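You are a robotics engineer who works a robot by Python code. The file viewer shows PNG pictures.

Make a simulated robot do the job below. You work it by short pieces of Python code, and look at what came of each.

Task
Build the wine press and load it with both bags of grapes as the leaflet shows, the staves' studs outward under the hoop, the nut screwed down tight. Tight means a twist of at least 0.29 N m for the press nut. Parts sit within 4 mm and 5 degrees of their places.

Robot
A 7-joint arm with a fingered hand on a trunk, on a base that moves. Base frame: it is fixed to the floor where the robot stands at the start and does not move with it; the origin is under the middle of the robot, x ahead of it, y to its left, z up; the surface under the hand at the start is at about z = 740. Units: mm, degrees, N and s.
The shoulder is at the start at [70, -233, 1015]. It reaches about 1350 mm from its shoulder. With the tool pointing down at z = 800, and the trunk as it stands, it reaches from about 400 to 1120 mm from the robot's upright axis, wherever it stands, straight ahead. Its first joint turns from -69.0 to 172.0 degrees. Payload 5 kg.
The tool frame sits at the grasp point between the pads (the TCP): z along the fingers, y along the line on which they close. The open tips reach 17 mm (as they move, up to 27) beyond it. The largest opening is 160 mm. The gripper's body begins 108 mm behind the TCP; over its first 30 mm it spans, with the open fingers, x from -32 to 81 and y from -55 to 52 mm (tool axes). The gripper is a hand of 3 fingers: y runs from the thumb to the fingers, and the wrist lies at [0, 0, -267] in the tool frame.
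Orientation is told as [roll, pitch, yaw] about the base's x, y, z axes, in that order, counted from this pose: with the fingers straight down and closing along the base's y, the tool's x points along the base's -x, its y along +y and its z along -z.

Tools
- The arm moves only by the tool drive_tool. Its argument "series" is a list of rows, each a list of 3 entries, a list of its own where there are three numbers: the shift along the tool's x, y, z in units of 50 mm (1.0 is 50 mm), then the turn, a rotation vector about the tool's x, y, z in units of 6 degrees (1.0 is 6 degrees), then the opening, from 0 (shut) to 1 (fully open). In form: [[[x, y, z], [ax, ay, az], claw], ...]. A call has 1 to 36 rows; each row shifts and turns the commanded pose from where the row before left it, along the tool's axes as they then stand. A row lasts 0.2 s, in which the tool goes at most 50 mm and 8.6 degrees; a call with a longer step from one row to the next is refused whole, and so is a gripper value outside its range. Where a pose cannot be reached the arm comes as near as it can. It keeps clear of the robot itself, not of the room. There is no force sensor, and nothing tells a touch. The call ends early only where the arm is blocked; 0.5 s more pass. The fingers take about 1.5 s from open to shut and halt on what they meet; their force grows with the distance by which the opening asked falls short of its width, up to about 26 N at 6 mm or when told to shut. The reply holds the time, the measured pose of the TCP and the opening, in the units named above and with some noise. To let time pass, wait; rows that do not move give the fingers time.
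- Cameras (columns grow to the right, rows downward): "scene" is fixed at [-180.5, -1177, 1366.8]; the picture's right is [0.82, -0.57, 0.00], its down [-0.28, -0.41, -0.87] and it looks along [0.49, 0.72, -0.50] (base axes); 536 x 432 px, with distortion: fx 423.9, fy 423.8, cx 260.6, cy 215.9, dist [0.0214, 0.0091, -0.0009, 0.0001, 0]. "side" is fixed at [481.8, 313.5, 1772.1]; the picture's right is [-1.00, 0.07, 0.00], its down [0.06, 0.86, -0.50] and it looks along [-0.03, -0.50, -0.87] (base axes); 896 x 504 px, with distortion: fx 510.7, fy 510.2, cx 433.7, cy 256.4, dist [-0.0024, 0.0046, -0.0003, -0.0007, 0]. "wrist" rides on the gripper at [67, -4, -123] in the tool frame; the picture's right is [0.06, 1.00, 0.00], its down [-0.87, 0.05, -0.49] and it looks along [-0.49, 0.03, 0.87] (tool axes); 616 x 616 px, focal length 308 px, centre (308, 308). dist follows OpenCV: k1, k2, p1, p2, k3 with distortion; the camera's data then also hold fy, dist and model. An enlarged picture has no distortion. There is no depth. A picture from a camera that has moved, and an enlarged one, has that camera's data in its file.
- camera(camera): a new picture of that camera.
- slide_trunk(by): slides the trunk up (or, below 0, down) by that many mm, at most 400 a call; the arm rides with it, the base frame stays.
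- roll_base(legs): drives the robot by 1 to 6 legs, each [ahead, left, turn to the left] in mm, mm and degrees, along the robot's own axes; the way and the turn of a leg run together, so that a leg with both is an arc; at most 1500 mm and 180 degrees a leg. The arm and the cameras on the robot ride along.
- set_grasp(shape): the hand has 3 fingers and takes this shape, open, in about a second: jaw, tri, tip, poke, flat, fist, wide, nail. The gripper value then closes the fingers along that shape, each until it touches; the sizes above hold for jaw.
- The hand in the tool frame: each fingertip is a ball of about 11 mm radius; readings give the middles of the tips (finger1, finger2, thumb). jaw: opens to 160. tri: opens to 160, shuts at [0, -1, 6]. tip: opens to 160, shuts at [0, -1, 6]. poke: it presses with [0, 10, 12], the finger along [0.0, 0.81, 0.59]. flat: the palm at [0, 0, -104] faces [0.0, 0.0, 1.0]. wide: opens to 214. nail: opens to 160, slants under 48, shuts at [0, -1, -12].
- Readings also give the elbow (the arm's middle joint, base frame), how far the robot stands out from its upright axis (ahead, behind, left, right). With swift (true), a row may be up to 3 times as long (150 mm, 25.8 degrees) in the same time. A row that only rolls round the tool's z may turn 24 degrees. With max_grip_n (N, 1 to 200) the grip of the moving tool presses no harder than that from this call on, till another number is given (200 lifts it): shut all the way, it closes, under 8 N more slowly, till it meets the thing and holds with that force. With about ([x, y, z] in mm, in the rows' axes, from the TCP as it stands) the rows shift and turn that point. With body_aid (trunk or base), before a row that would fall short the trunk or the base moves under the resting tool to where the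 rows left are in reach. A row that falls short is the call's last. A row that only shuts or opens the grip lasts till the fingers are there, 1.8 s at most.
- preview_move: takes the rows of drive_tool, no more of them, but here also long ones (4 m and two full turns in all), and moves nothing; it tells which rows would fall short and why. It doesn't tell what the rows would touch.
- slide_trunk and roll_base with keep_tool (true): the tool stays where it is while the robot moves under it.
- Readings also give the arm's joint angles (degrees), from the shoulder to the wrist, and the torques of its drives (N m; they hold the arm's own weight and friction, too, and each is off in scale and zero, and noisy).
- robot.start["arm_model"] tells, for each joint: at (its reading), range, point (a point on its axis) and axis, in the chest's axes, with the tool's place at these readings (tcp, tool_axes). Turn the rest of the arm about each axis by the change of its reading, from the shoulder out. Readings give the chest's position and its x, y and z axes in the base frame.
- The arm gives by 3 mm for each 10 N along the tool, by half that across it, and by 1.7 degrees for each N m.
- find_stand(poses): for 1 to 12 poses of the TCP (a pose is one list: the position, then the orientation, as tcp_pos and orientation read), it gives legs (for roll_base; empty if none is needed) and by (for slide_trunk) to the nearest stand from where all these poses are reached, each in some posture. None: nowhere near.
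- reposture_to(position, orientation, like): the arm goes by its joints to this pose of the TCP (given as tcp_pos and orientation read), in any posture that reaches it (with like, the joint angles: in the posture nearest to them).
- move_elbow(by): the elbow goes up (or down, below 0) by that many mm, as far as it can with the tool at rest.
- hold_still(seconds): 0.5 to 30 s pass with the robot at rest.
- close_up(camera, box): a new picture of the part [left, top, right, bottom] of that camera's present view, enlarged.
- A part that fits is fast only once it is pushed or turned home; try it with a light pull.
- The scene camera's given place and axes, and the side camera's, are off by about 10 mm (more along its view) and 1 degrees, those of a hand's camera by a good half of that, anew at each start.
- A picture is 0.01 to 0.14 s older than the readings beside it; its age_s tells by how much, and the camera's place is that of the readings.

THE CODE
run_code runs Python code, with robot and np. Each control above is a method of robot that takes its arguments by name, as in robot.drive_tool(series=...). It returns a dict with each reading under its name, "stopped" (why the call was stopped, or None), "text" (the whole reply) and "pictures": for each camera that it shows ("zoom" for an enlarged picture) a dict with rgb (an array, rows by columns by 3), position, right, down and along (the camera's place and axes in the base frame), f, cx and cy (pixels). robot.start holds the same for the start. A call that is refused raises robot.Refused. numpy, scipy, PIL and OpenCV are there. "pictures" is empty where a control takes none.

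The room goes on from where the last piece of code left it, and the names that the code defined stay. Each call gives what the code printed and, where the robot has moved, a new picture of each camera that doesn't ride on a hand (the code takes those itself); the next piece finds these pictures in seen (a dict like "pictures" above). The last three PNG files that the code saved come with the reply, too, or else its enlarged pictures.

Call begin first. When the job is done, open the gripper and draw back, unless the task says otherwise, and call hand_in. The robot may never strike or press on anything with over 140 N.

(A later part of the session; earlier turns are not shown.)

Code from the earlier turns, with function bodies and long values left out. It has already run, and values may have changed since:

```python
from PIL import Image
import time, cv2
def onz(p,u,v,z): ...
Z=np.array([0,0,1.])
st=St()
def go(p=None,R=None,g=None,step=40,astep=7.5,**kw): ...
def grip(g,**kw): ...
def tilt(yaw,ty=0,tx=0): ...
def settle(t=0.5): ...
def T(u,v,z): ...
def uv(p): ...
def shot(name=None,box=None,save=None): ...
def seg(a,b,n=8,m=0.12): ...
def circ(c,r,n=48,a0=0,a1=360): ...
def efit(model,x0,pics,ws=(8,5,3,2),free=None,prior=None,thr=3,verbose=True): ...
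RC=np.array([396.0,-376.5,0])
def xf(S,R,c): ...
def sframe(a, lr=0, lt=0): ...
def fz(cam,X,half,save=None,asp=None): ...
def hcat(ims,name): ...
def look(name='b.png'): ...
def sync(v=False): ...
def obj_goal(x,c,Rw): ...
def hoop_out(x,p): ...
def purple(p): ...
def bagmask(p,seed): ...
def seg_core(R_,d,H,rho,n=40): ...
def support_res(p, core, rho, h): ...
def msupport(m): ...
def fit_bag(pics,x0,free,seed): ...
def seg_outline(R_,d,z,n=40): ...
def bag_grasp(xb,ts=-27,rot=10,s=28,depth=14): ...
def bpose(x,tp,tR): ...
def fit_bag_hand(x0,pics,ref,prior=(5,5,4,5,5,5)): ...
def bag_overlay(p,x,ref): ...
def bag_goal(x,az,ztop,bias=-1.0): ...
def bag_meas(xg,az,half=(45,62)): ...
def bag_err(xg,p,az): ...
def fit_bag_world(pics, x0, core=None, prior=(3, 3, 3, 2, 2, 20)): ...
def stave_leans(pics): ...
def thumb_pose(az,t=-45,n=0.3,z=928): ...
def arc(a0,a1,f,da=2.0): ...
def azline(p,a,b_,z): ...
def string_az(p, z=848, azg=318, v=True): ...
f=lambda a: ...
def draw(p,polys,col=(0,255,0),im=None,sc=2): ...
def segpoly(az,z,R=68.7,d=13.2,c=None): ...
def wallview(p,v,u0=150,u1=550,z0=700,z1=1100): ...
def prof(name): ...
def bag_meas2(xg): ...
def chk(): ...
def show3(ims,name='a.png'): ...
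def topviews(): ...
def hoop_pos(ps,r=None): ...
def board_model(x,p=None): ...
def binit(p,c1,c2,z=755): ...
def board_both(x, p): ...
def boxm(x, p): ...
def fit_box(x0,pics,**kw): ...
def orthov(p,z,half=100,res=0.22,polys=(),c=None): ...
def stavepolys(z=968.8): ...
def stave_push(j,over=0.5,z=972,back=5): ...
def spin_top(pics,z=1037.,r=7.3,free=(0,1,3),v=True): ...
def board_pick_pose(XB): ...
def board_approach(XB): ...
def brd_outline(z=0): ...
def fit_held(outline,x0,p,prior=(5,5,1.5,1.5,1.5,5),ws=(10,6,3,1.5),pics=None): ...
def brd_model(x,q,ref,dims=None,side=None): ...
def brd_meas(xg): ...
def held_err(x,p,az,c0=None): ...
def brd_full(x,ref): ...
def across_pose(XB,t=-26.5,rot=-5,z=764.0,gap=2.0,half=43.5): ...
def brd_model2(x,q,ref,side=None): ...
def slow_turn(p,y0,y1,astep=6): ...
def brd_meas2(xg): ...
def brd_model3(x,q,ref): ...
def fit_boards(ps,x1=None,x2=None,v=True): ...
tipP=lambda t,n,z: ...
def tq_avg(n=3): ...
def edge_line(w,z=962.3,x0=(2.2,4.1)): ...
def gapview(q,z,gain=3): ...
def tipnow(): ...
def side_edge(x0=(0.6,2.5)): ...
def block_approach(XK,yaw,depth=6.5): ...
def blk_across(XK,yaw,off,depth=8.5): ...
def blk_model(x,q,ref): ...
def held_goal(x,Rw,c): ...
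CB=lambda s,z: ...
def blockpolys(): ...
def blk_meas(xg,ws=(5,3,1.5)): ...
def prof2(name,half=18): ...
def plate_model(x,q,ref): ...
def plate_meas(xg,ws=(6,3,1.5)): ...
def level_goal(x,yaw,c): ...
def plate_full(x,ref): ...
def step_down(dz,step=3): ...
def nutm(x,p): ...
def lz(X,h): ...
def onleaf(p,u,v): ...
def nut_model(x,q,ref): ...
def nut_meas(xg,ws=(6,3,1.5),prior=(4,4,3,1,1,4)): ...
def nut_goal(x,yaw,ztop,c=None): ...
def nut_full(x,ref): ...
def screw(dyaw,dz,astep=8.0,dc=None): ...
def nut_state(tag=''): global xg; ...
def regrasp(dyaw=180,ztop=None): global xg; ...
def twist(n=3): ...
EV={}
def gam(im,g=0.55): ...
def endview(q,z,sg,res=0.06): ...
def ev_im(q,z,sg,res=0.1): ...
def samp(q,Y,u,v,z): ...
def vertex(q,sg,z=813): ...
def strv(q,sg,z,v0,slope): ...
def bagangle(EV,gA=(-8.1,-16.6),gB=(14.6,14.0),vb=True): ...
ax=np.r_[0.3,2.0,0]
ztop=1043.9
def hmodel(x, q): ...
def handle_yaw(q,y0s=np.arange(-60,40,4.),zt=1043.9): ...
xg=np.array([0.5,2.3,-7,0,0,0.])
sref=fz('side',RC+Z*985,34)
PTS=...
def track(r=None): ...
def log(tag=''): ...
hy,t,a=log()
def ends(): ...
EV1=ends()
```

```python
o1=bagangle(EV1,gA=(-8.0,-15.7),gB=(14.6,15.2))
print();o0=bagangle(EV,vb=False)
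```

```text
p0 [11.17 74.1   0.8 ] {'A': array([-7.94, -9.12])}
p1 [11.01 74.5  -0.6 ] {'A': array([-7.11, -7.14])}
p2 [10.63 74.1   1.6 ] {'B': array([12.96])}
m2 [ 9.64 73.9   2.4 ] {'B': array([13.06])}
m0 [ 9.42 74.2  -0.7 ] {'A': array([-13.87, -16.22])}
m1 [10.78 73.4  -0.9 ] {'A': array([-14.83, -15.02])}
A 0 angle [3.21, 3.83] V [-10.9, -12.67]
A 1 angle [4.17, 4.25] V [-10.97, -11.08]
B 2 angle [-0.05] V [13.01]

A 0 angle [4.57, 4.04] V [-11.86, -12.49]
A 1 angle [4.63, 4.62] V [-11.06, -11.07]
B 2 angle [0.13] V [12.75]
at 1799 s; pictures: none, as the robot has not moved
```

```python
def take_nut(y0):
    global xg
    grip(0.42);slow_turn(RC+Z*1100-tilt(y0)@ax,st.yaw,y0,astep=8)
    go(RC+Z*(ztop+20)-tilt(y0)@ax,step=14);settle();sync()
    h=st.p[2]-ztop
    w=shot(None,[150,120,470,440]);x=efit(lambda x,q:nut_model(x,q,w),[0.3,2.0,h,0,0,0],[w],ws=(10,6,3,1.5),prior=(4,4,1,.3,.3,6),verbose=False)
    hy=handle_yaw(w)[1];print('over',x.round(1),hy);assert np.hypot(x[0]-.3,x[1]-2)<4 and abs(hy-y0)<3
    go(st.p+st.R@np.r_[(x[:2]-ax[:2])*0.8,0]-Z*(h+7.0),g=0.36,step=9)
    print('free J7',tq_avg(5)[6])
    grip(0.0,max_grip_n=200);xg=np.array([0.5,2.3,-7,0,0,0.]);nut_state('grip')
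take_nut(-12.1)
log()
screw(11,0,astep=3);hy,t,a=log()
for i in range(6):
    robot.hold_still(seconds=4);hy,t,a=log()
    if a[3]>3.4: break
    if t>-0.27: screw(1.5,0)
```

```text
over [ 1.   3.2 19.3 -0.   1.3 -0.3] -12.0
free J7 0.532
grip yaw -12 J7 61 top 1045.1 off [ 0.3 -0.7] lag [ 0.3 -1.2 -0. ] inhand [ 0.9  1.4 -8.2  0.   1.3 -0.3] tq [35.86, 16.02, -6.85, 1.0, 0.26, 0.53]
 hand -12.1 handle -11.85 twist -0.02 stack [1.92, 2.05, 0.06, 2.02, 0.01]
 hand -1.1 handle -11.60 twist -0.41 stack [2.11, 2.31, 0.06, 2.13, 0.01]
 hand -1.1 handle -11.35 twist -0.38 stack [2.43, 2.54, 0.06, 2.43, 0.01]
 hand -1.1 handle -11.35 twist -0.28 stack [2.62, 2.8, 0.05, 2.67, 0.01]
 hand -1.1 handle -11.10 twist -0.30 stack [2.86, 3.01, 0.05, 2.9, 0.01]
 hand -1.1 handle -10.85 twist -0.27 stack [3.06, 3.21, 0.05, 3.11, 0.01]
 hand -1.1 handle -10.85 twist -0.25 stack [3.2, 3.35, 0.05, 3.27, 0.01]
 hand 0.4 handle -9.60 twist -0.34 stack [3.56, 3.75, 0.05, 3.59, 0.01]
at 1845 s; pictures: scene, side, 3036_zoom.png, 3041_zoom.png, 3042_zoom.png
```

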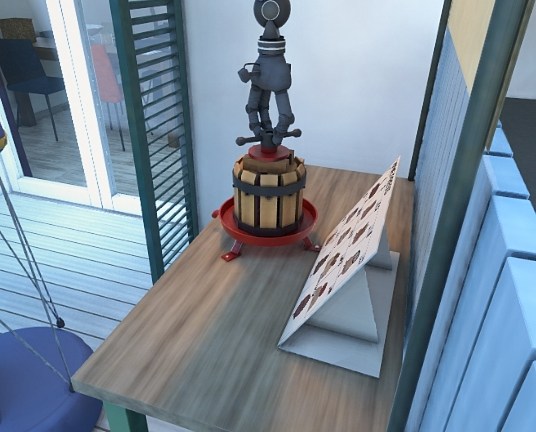

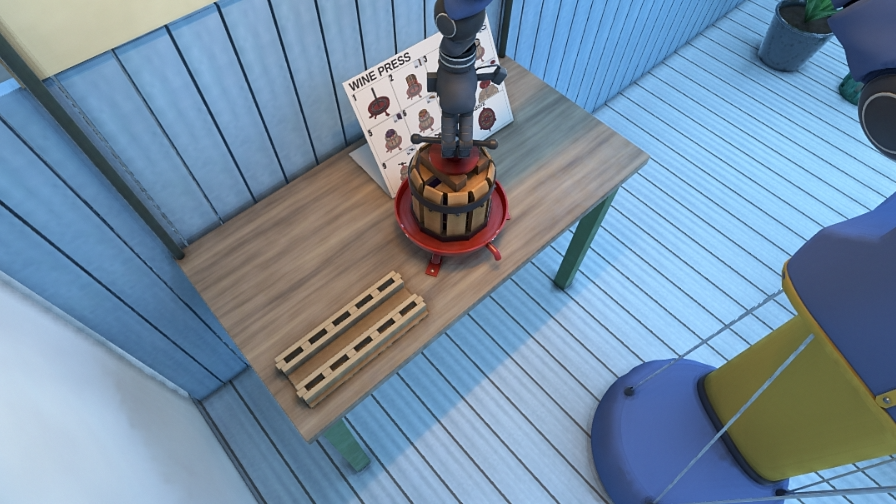

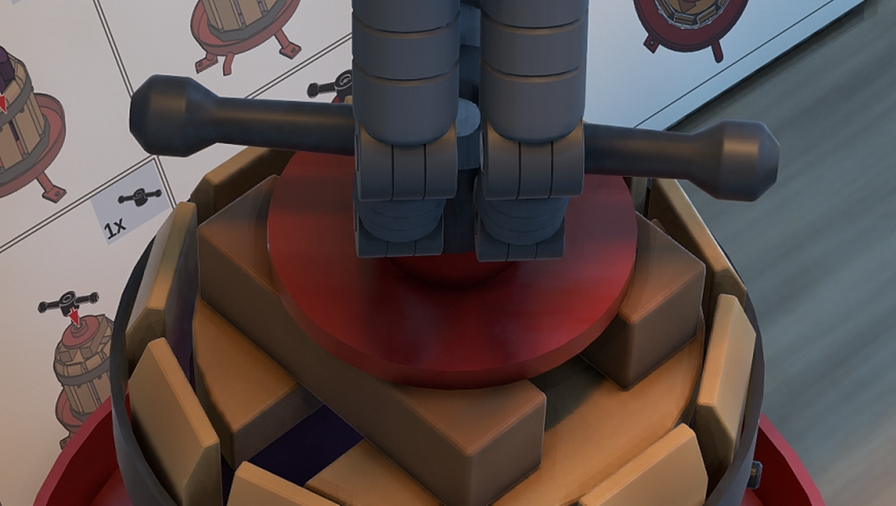

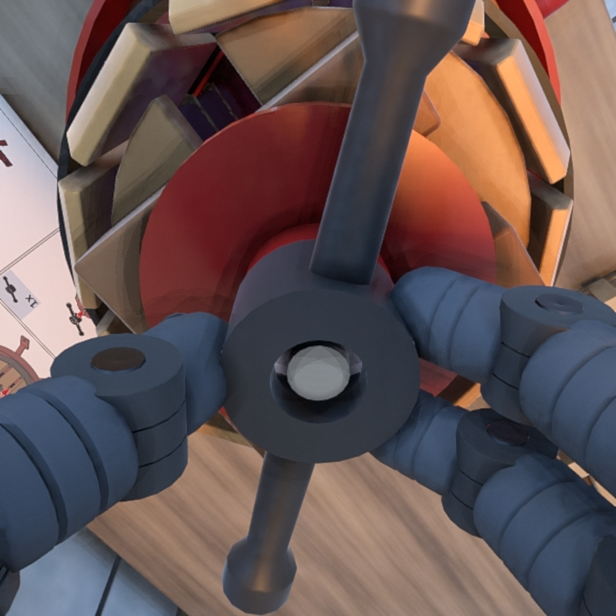

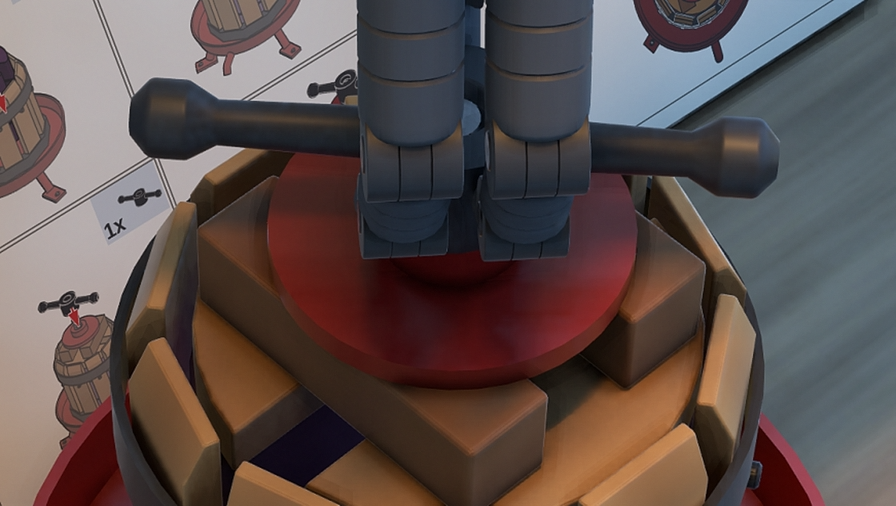

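```python
screw(-7,0,astep=3.5);hy,t,a=log()
for i in range(5):
    if hy<=-13.2 or t>0.56: break
    screw(-2,0);hy,t,a=log()
print('final twist',twist(3)-0.55)
grip(0.42);go(st.p+Z*66,step=14)
EV2=ends();print(track()[0])
o2=bagangle(EV2,gA=(-8.2,-15.4),gB=(14.4,15.3))
```

```text
hand -6.6 handle -11.10 twist 0.47 stack [3.42, 3.54, 0.04, 3.54, 0.01]
 hand -8.6 handle -12.60 twist 0.49 stack [3.28, 3.41, 0.04, 3.44, 0.01]
 hand -10.6 handle -14.35 twist 0.59 stack [3.12, 3.3, 0.04, 3.33, 0.01]
final twist 0.6433333333333333
[3.   3.41 0.04 3.18 0.01]
p0 [15.95 75.6  -0.2 ] {'A': array([-8.02, -8.89])}
p1 [11.09 75.   -1.6 ] {'A': array([-7.47, -7.51])}
p2 [11.93 75.    1.4 ] {'B': array([13.08])}
m2 [11.61 72.6   1.2 ] {'B': array([13.11])}
m0 [ 8.98 73.1   0.1 ] {'A': array([-16.43, -16.05])}
m1 [10.19 74.1  -0.9 ] {'A': array([-14.84, -15.03])}
A 0 angle [4.54, 3.87] V [-12.23, -12.47]
A 1 angle [3.98, 4.06] V [-11.16, -11.27]
B 2 angle [-0.02] V [13.09]
at 1866 s; pictures: scene, side, a.png
```

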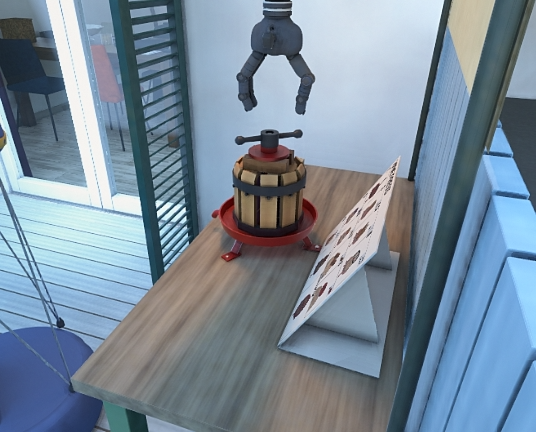

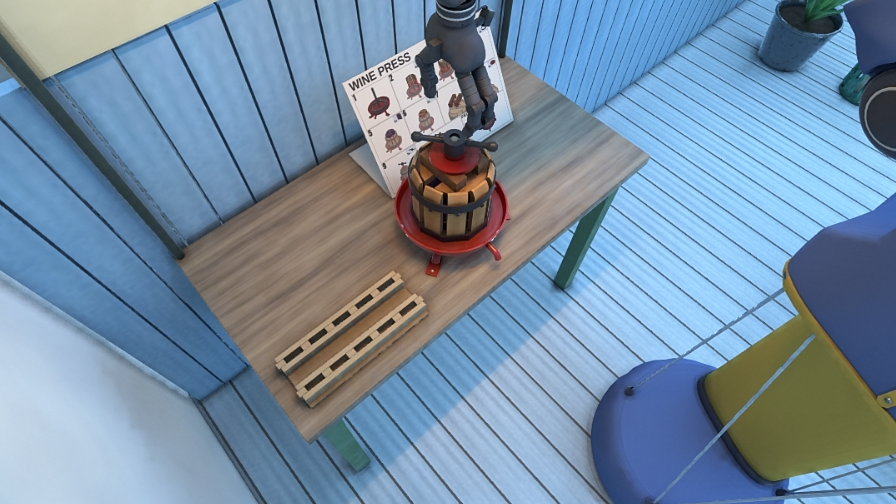

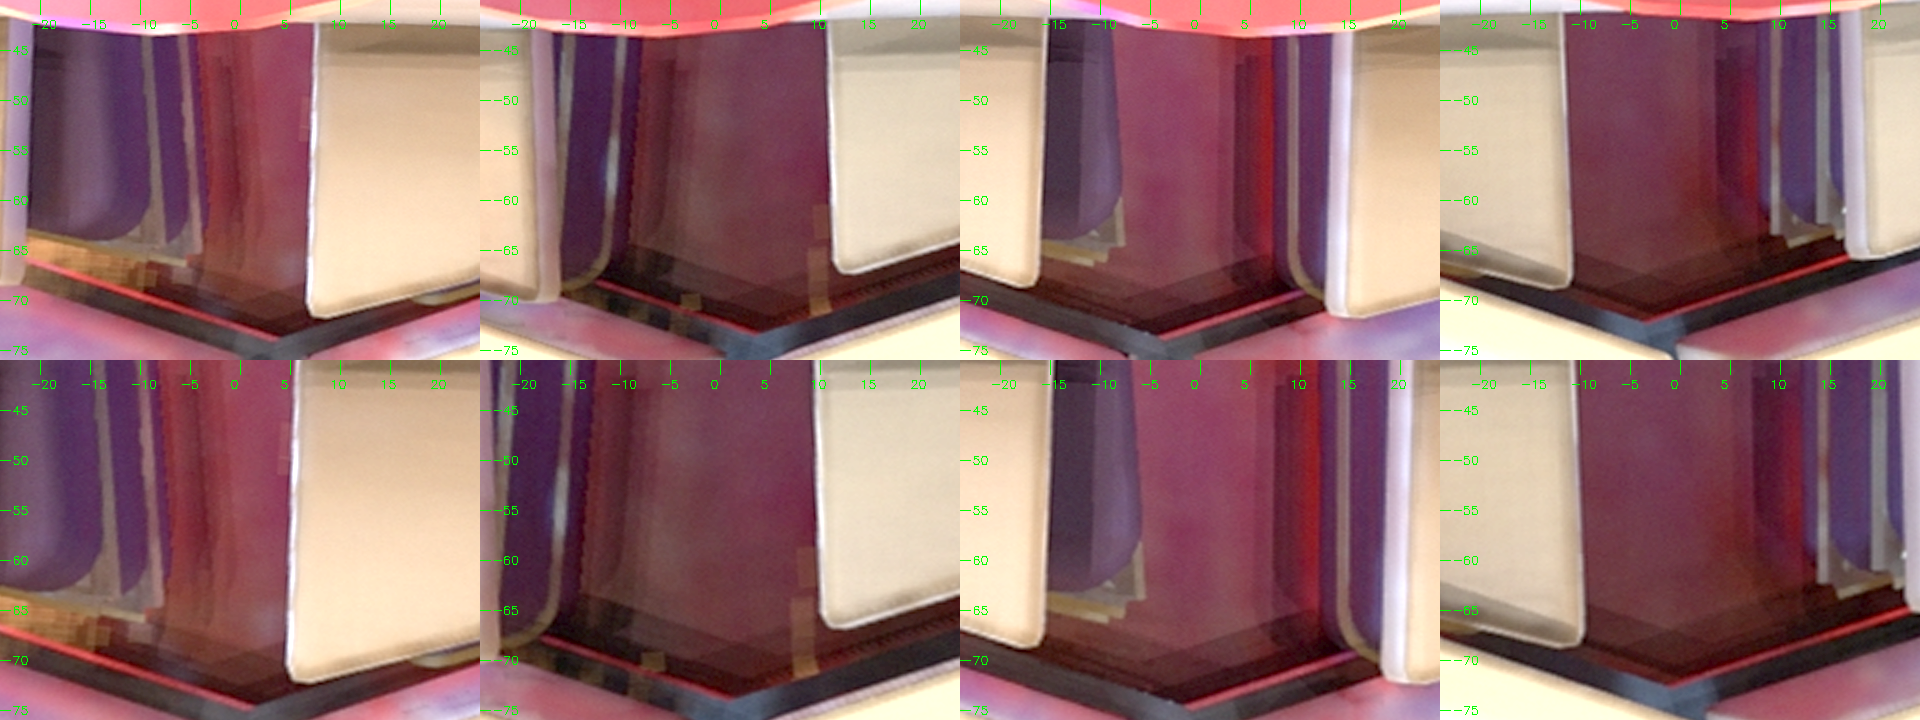

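```python
grip(1.0);go(T(88,560,1130))
ps=topviews()
print(handle_yaw(ps[0]),handle_yaw(ps[1]))
hcat([ps[0]['rgb'],ps[1]['rgb']],'a.png')
```

```text
(np.float64(343.06630553066384), np.float64(-14.25)) (np.float64(114.68073964281146), np.float64(-13.5))
at 1874 s; pictures: scene, side, a.png
```

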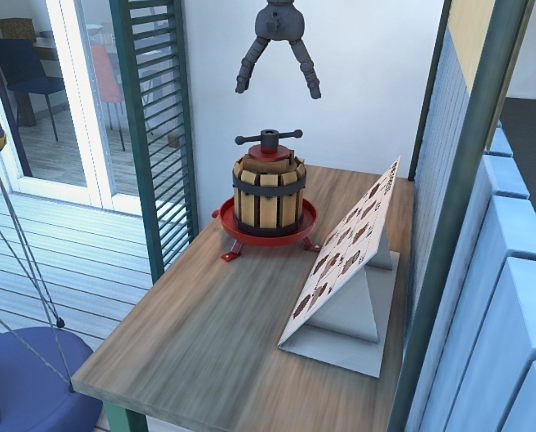

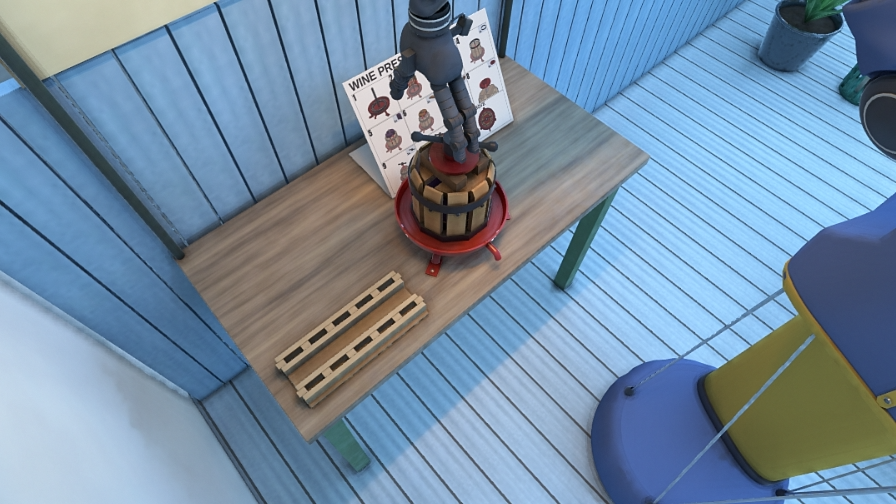

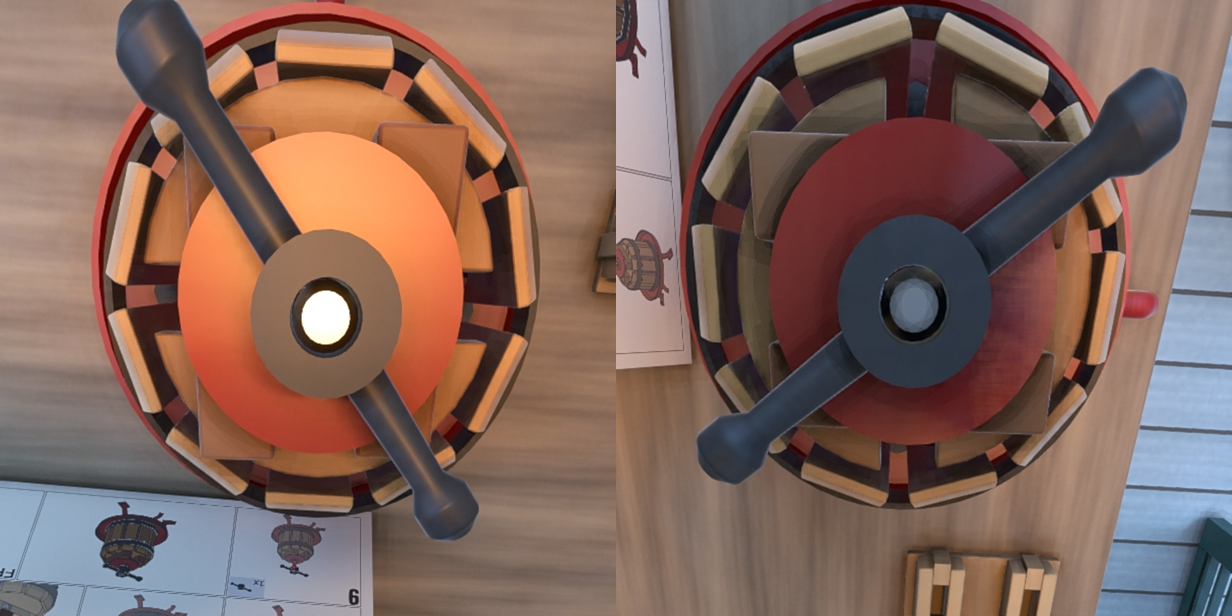

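```python
def vis_model(az0):
    def m(x,q):
        P=xf(np.vstack([circ([0,0,0],69.2,8,13,30),circ([0,0,0],69.2,14,62,118),circ([0,0,0],69.2,8,150,167),seg([-66,12.5,0],[-54,12.5,0],8,0.02),seg([54,12.5,0],[66,12.5,0],8,0.02)]),sframe(az0+x[2]),RC+sframe(az0)@[x[0],x[1],x[3]])
        return P
    return m
for az0,x0 in ((307.05,[-1.5,-1.5,1.8,961]),(127.05,[0,1.5,2,961])):
    x=efit(vis_model(az0),x0,ps+[EV2['p0'],EV2['m0']],ws=(5,3,2),prior=[8,8,8,0.5],verbose=False)
    c=sframe(az0+x[2])@[0,38,0]+sframe(az0)@[x[0],x[1],0]-sframe(az0)@[0,38,0]
    print(az0,x.round(2),'centroid off',uv(c)[:2].round(1))
im=[orthov(p_,961,95,0.2,[segpoly(127.05,961,69.2,12.5),segpoly(307.05,961,69.2,12.5)]) for p_ in ps];hcat(im,'a.png')
im=[orthov(p_,989,95,0.2,blockpolys()) for p_ in ps];hcat(im,'b.png')
im=[orthov(p_,968.8,95,0.2,stavepolys()) for p_ in ps];hcat(im,'c.png')
```

```text
307.05 [ -1.06  -1.96   1.88 964.97] centroid off [ 2.3 -2. ]
127.05 [  0.01   0.85   2.23 963.48] centroid off [-1.5 -0.8]
at 1874 s; pictures: a.png, b.png, c.png
```

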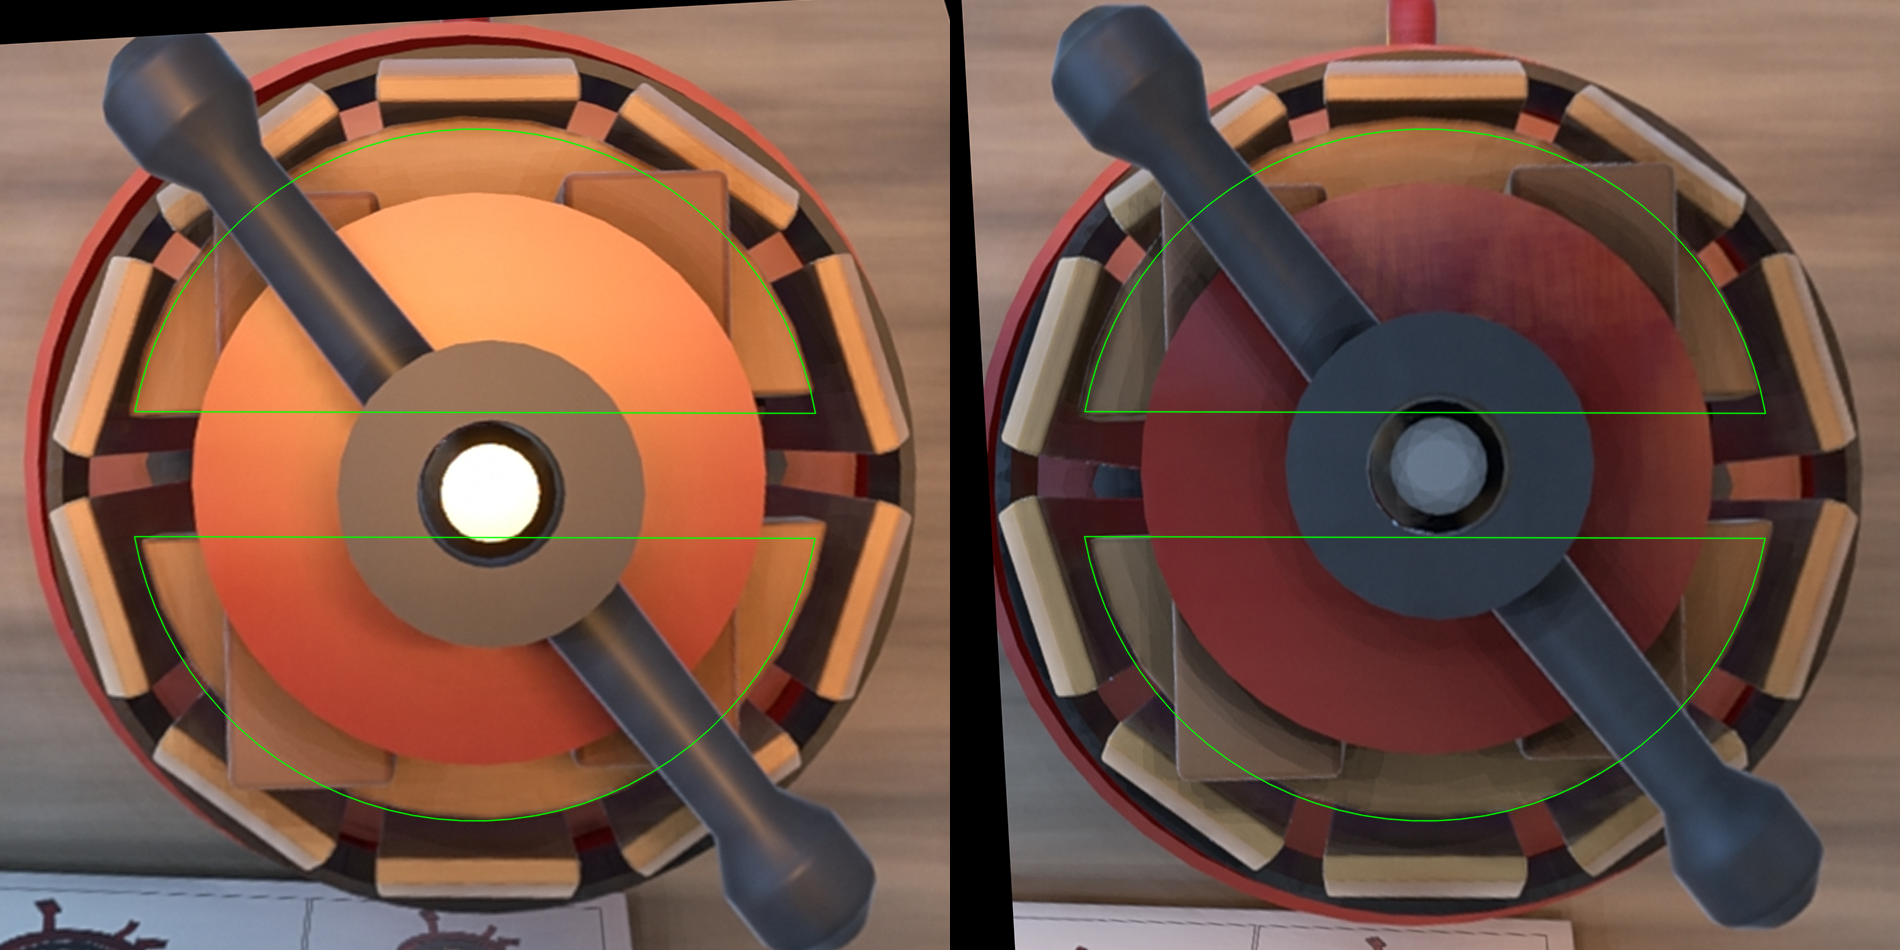

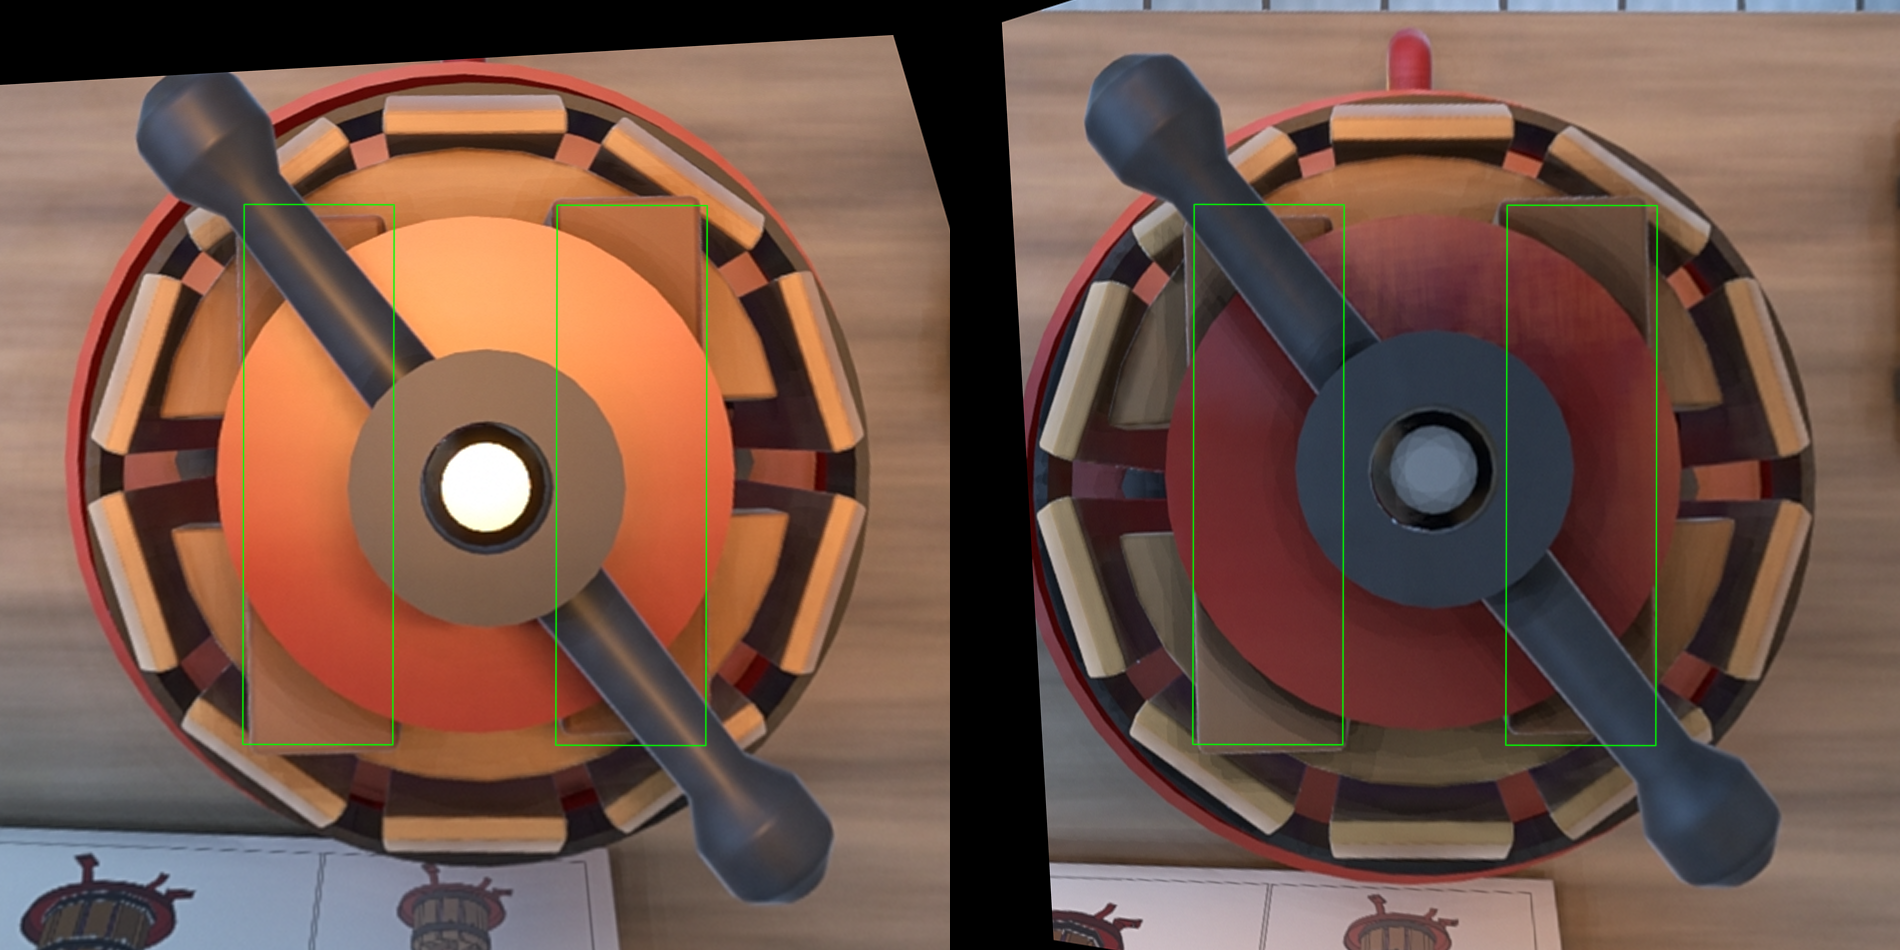

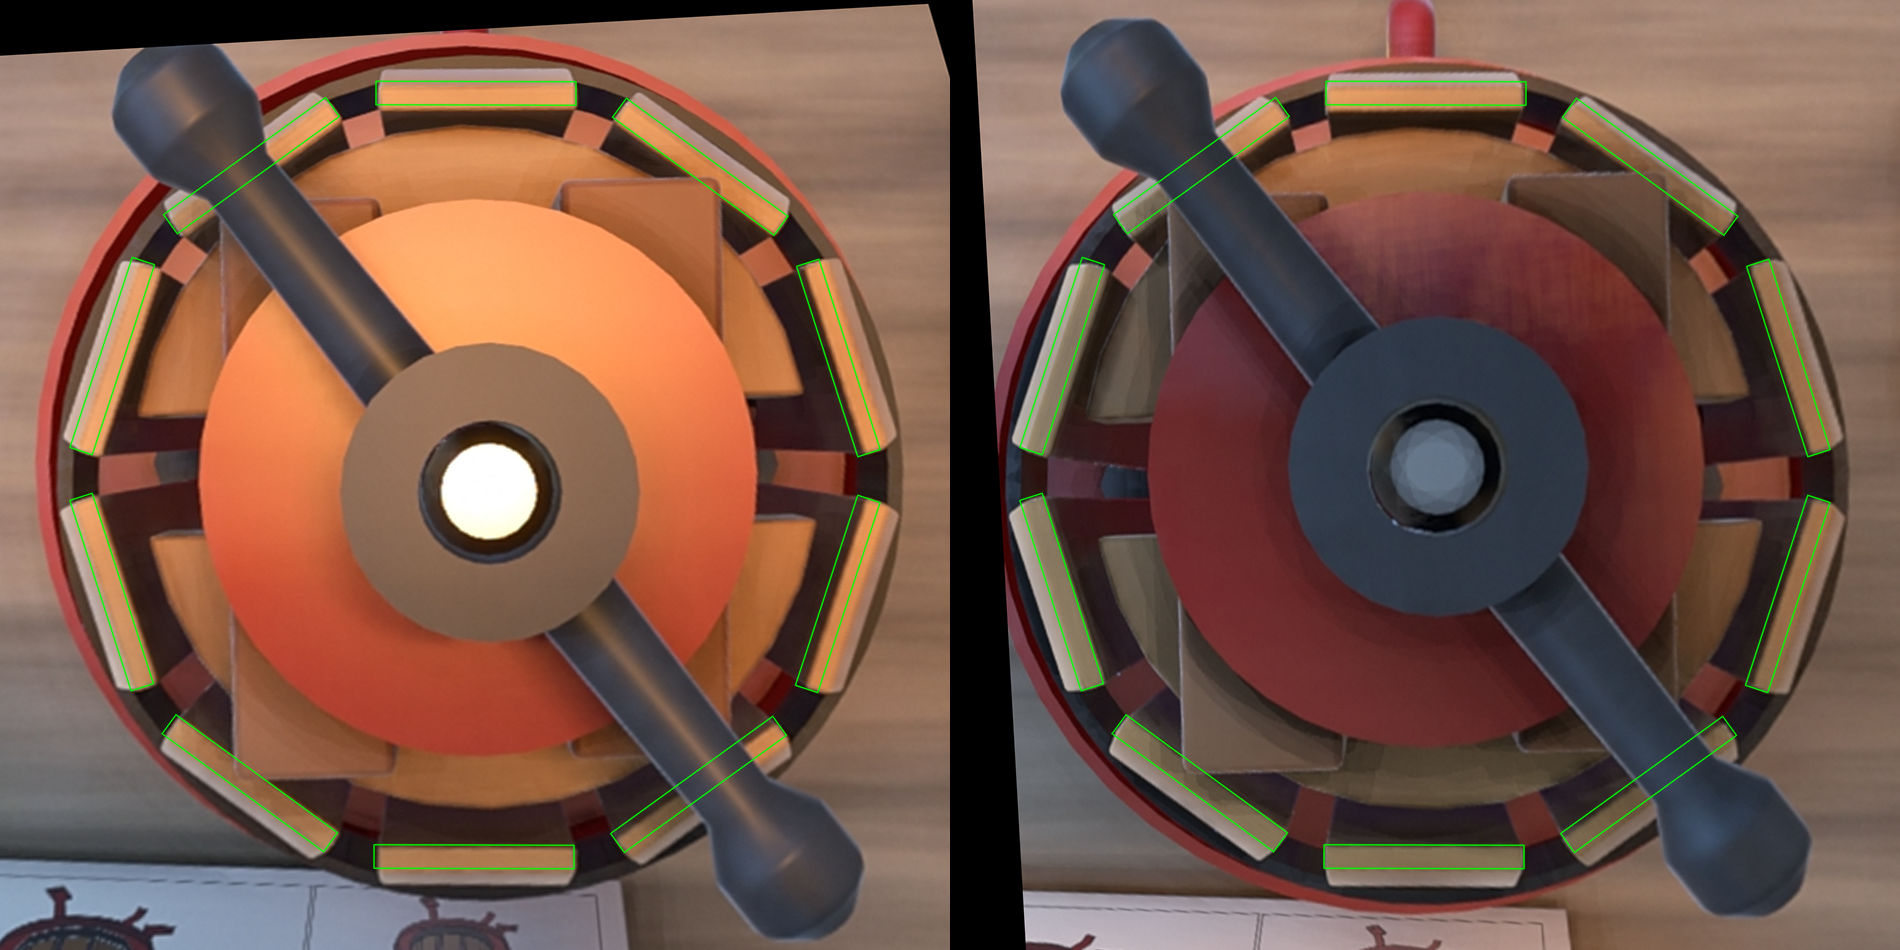

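```python
s_before=fz('side',RC+Z*985,34)
go(T(150,539,1200),g=1.0);go(T(60,380,1200),g=1.0)
robot.hold_still(seconds=10);settle()
print(uv(np.array(st.last['tcp_pos'])),st.last.get('opening'),track()[0])
c_,d_=look('a.png')
s_after=fz('side',RC+Z*985,34);Image.fromarray(s_after['rgb']).save('b.png')
```

```text
[  59.29  380.71 1201.4 ] 159.7 [ 2.85  3.17  0.05  3.19 -0.  ]
at 1887 s; pictures: scene, side, a.png, b.png
```

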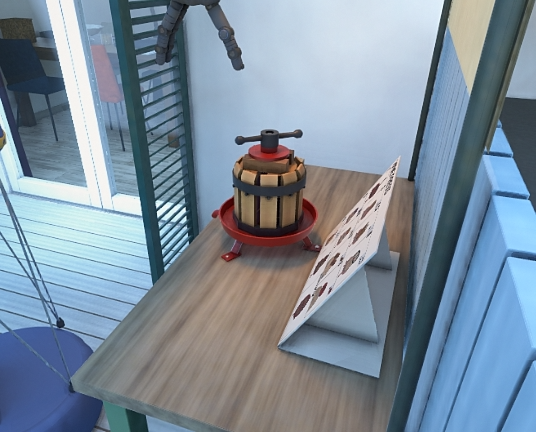

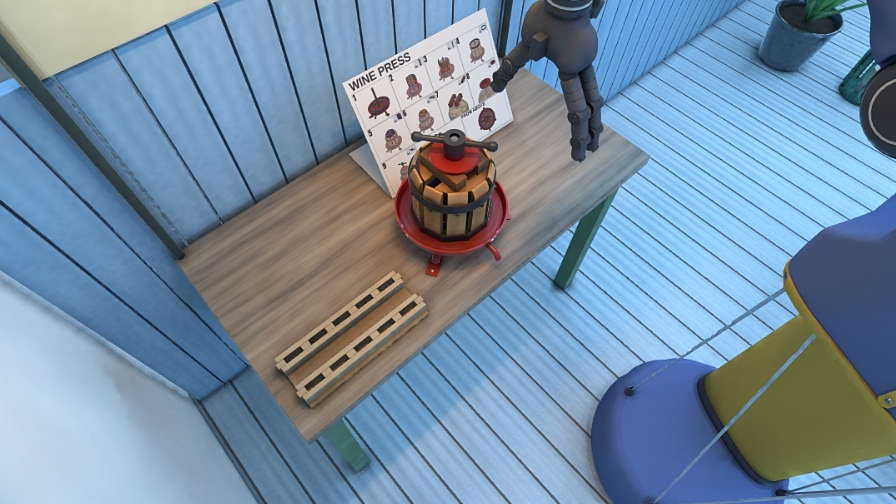

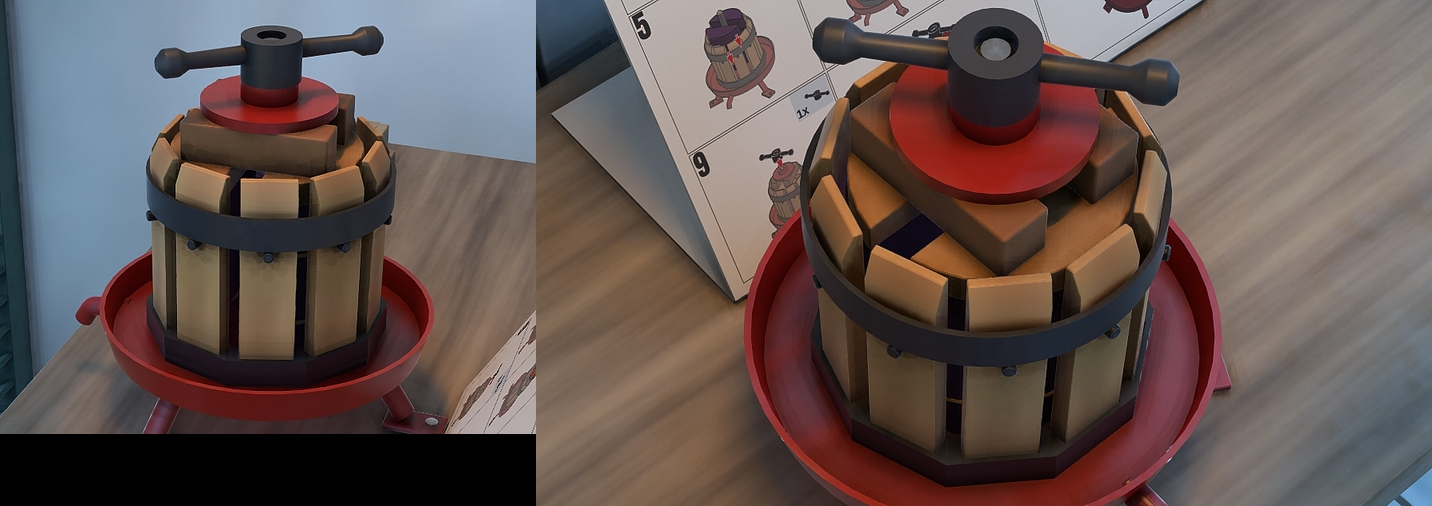

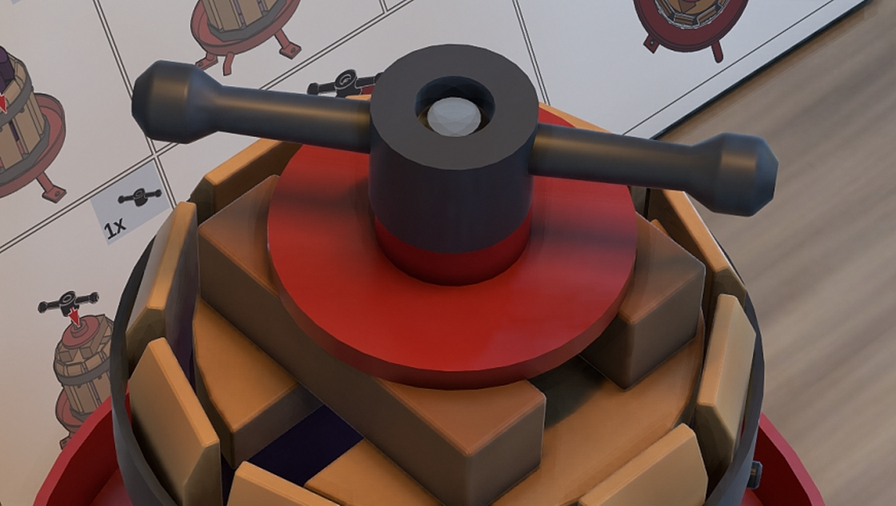

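Request:
hand_in()

```text
Handed in.
```

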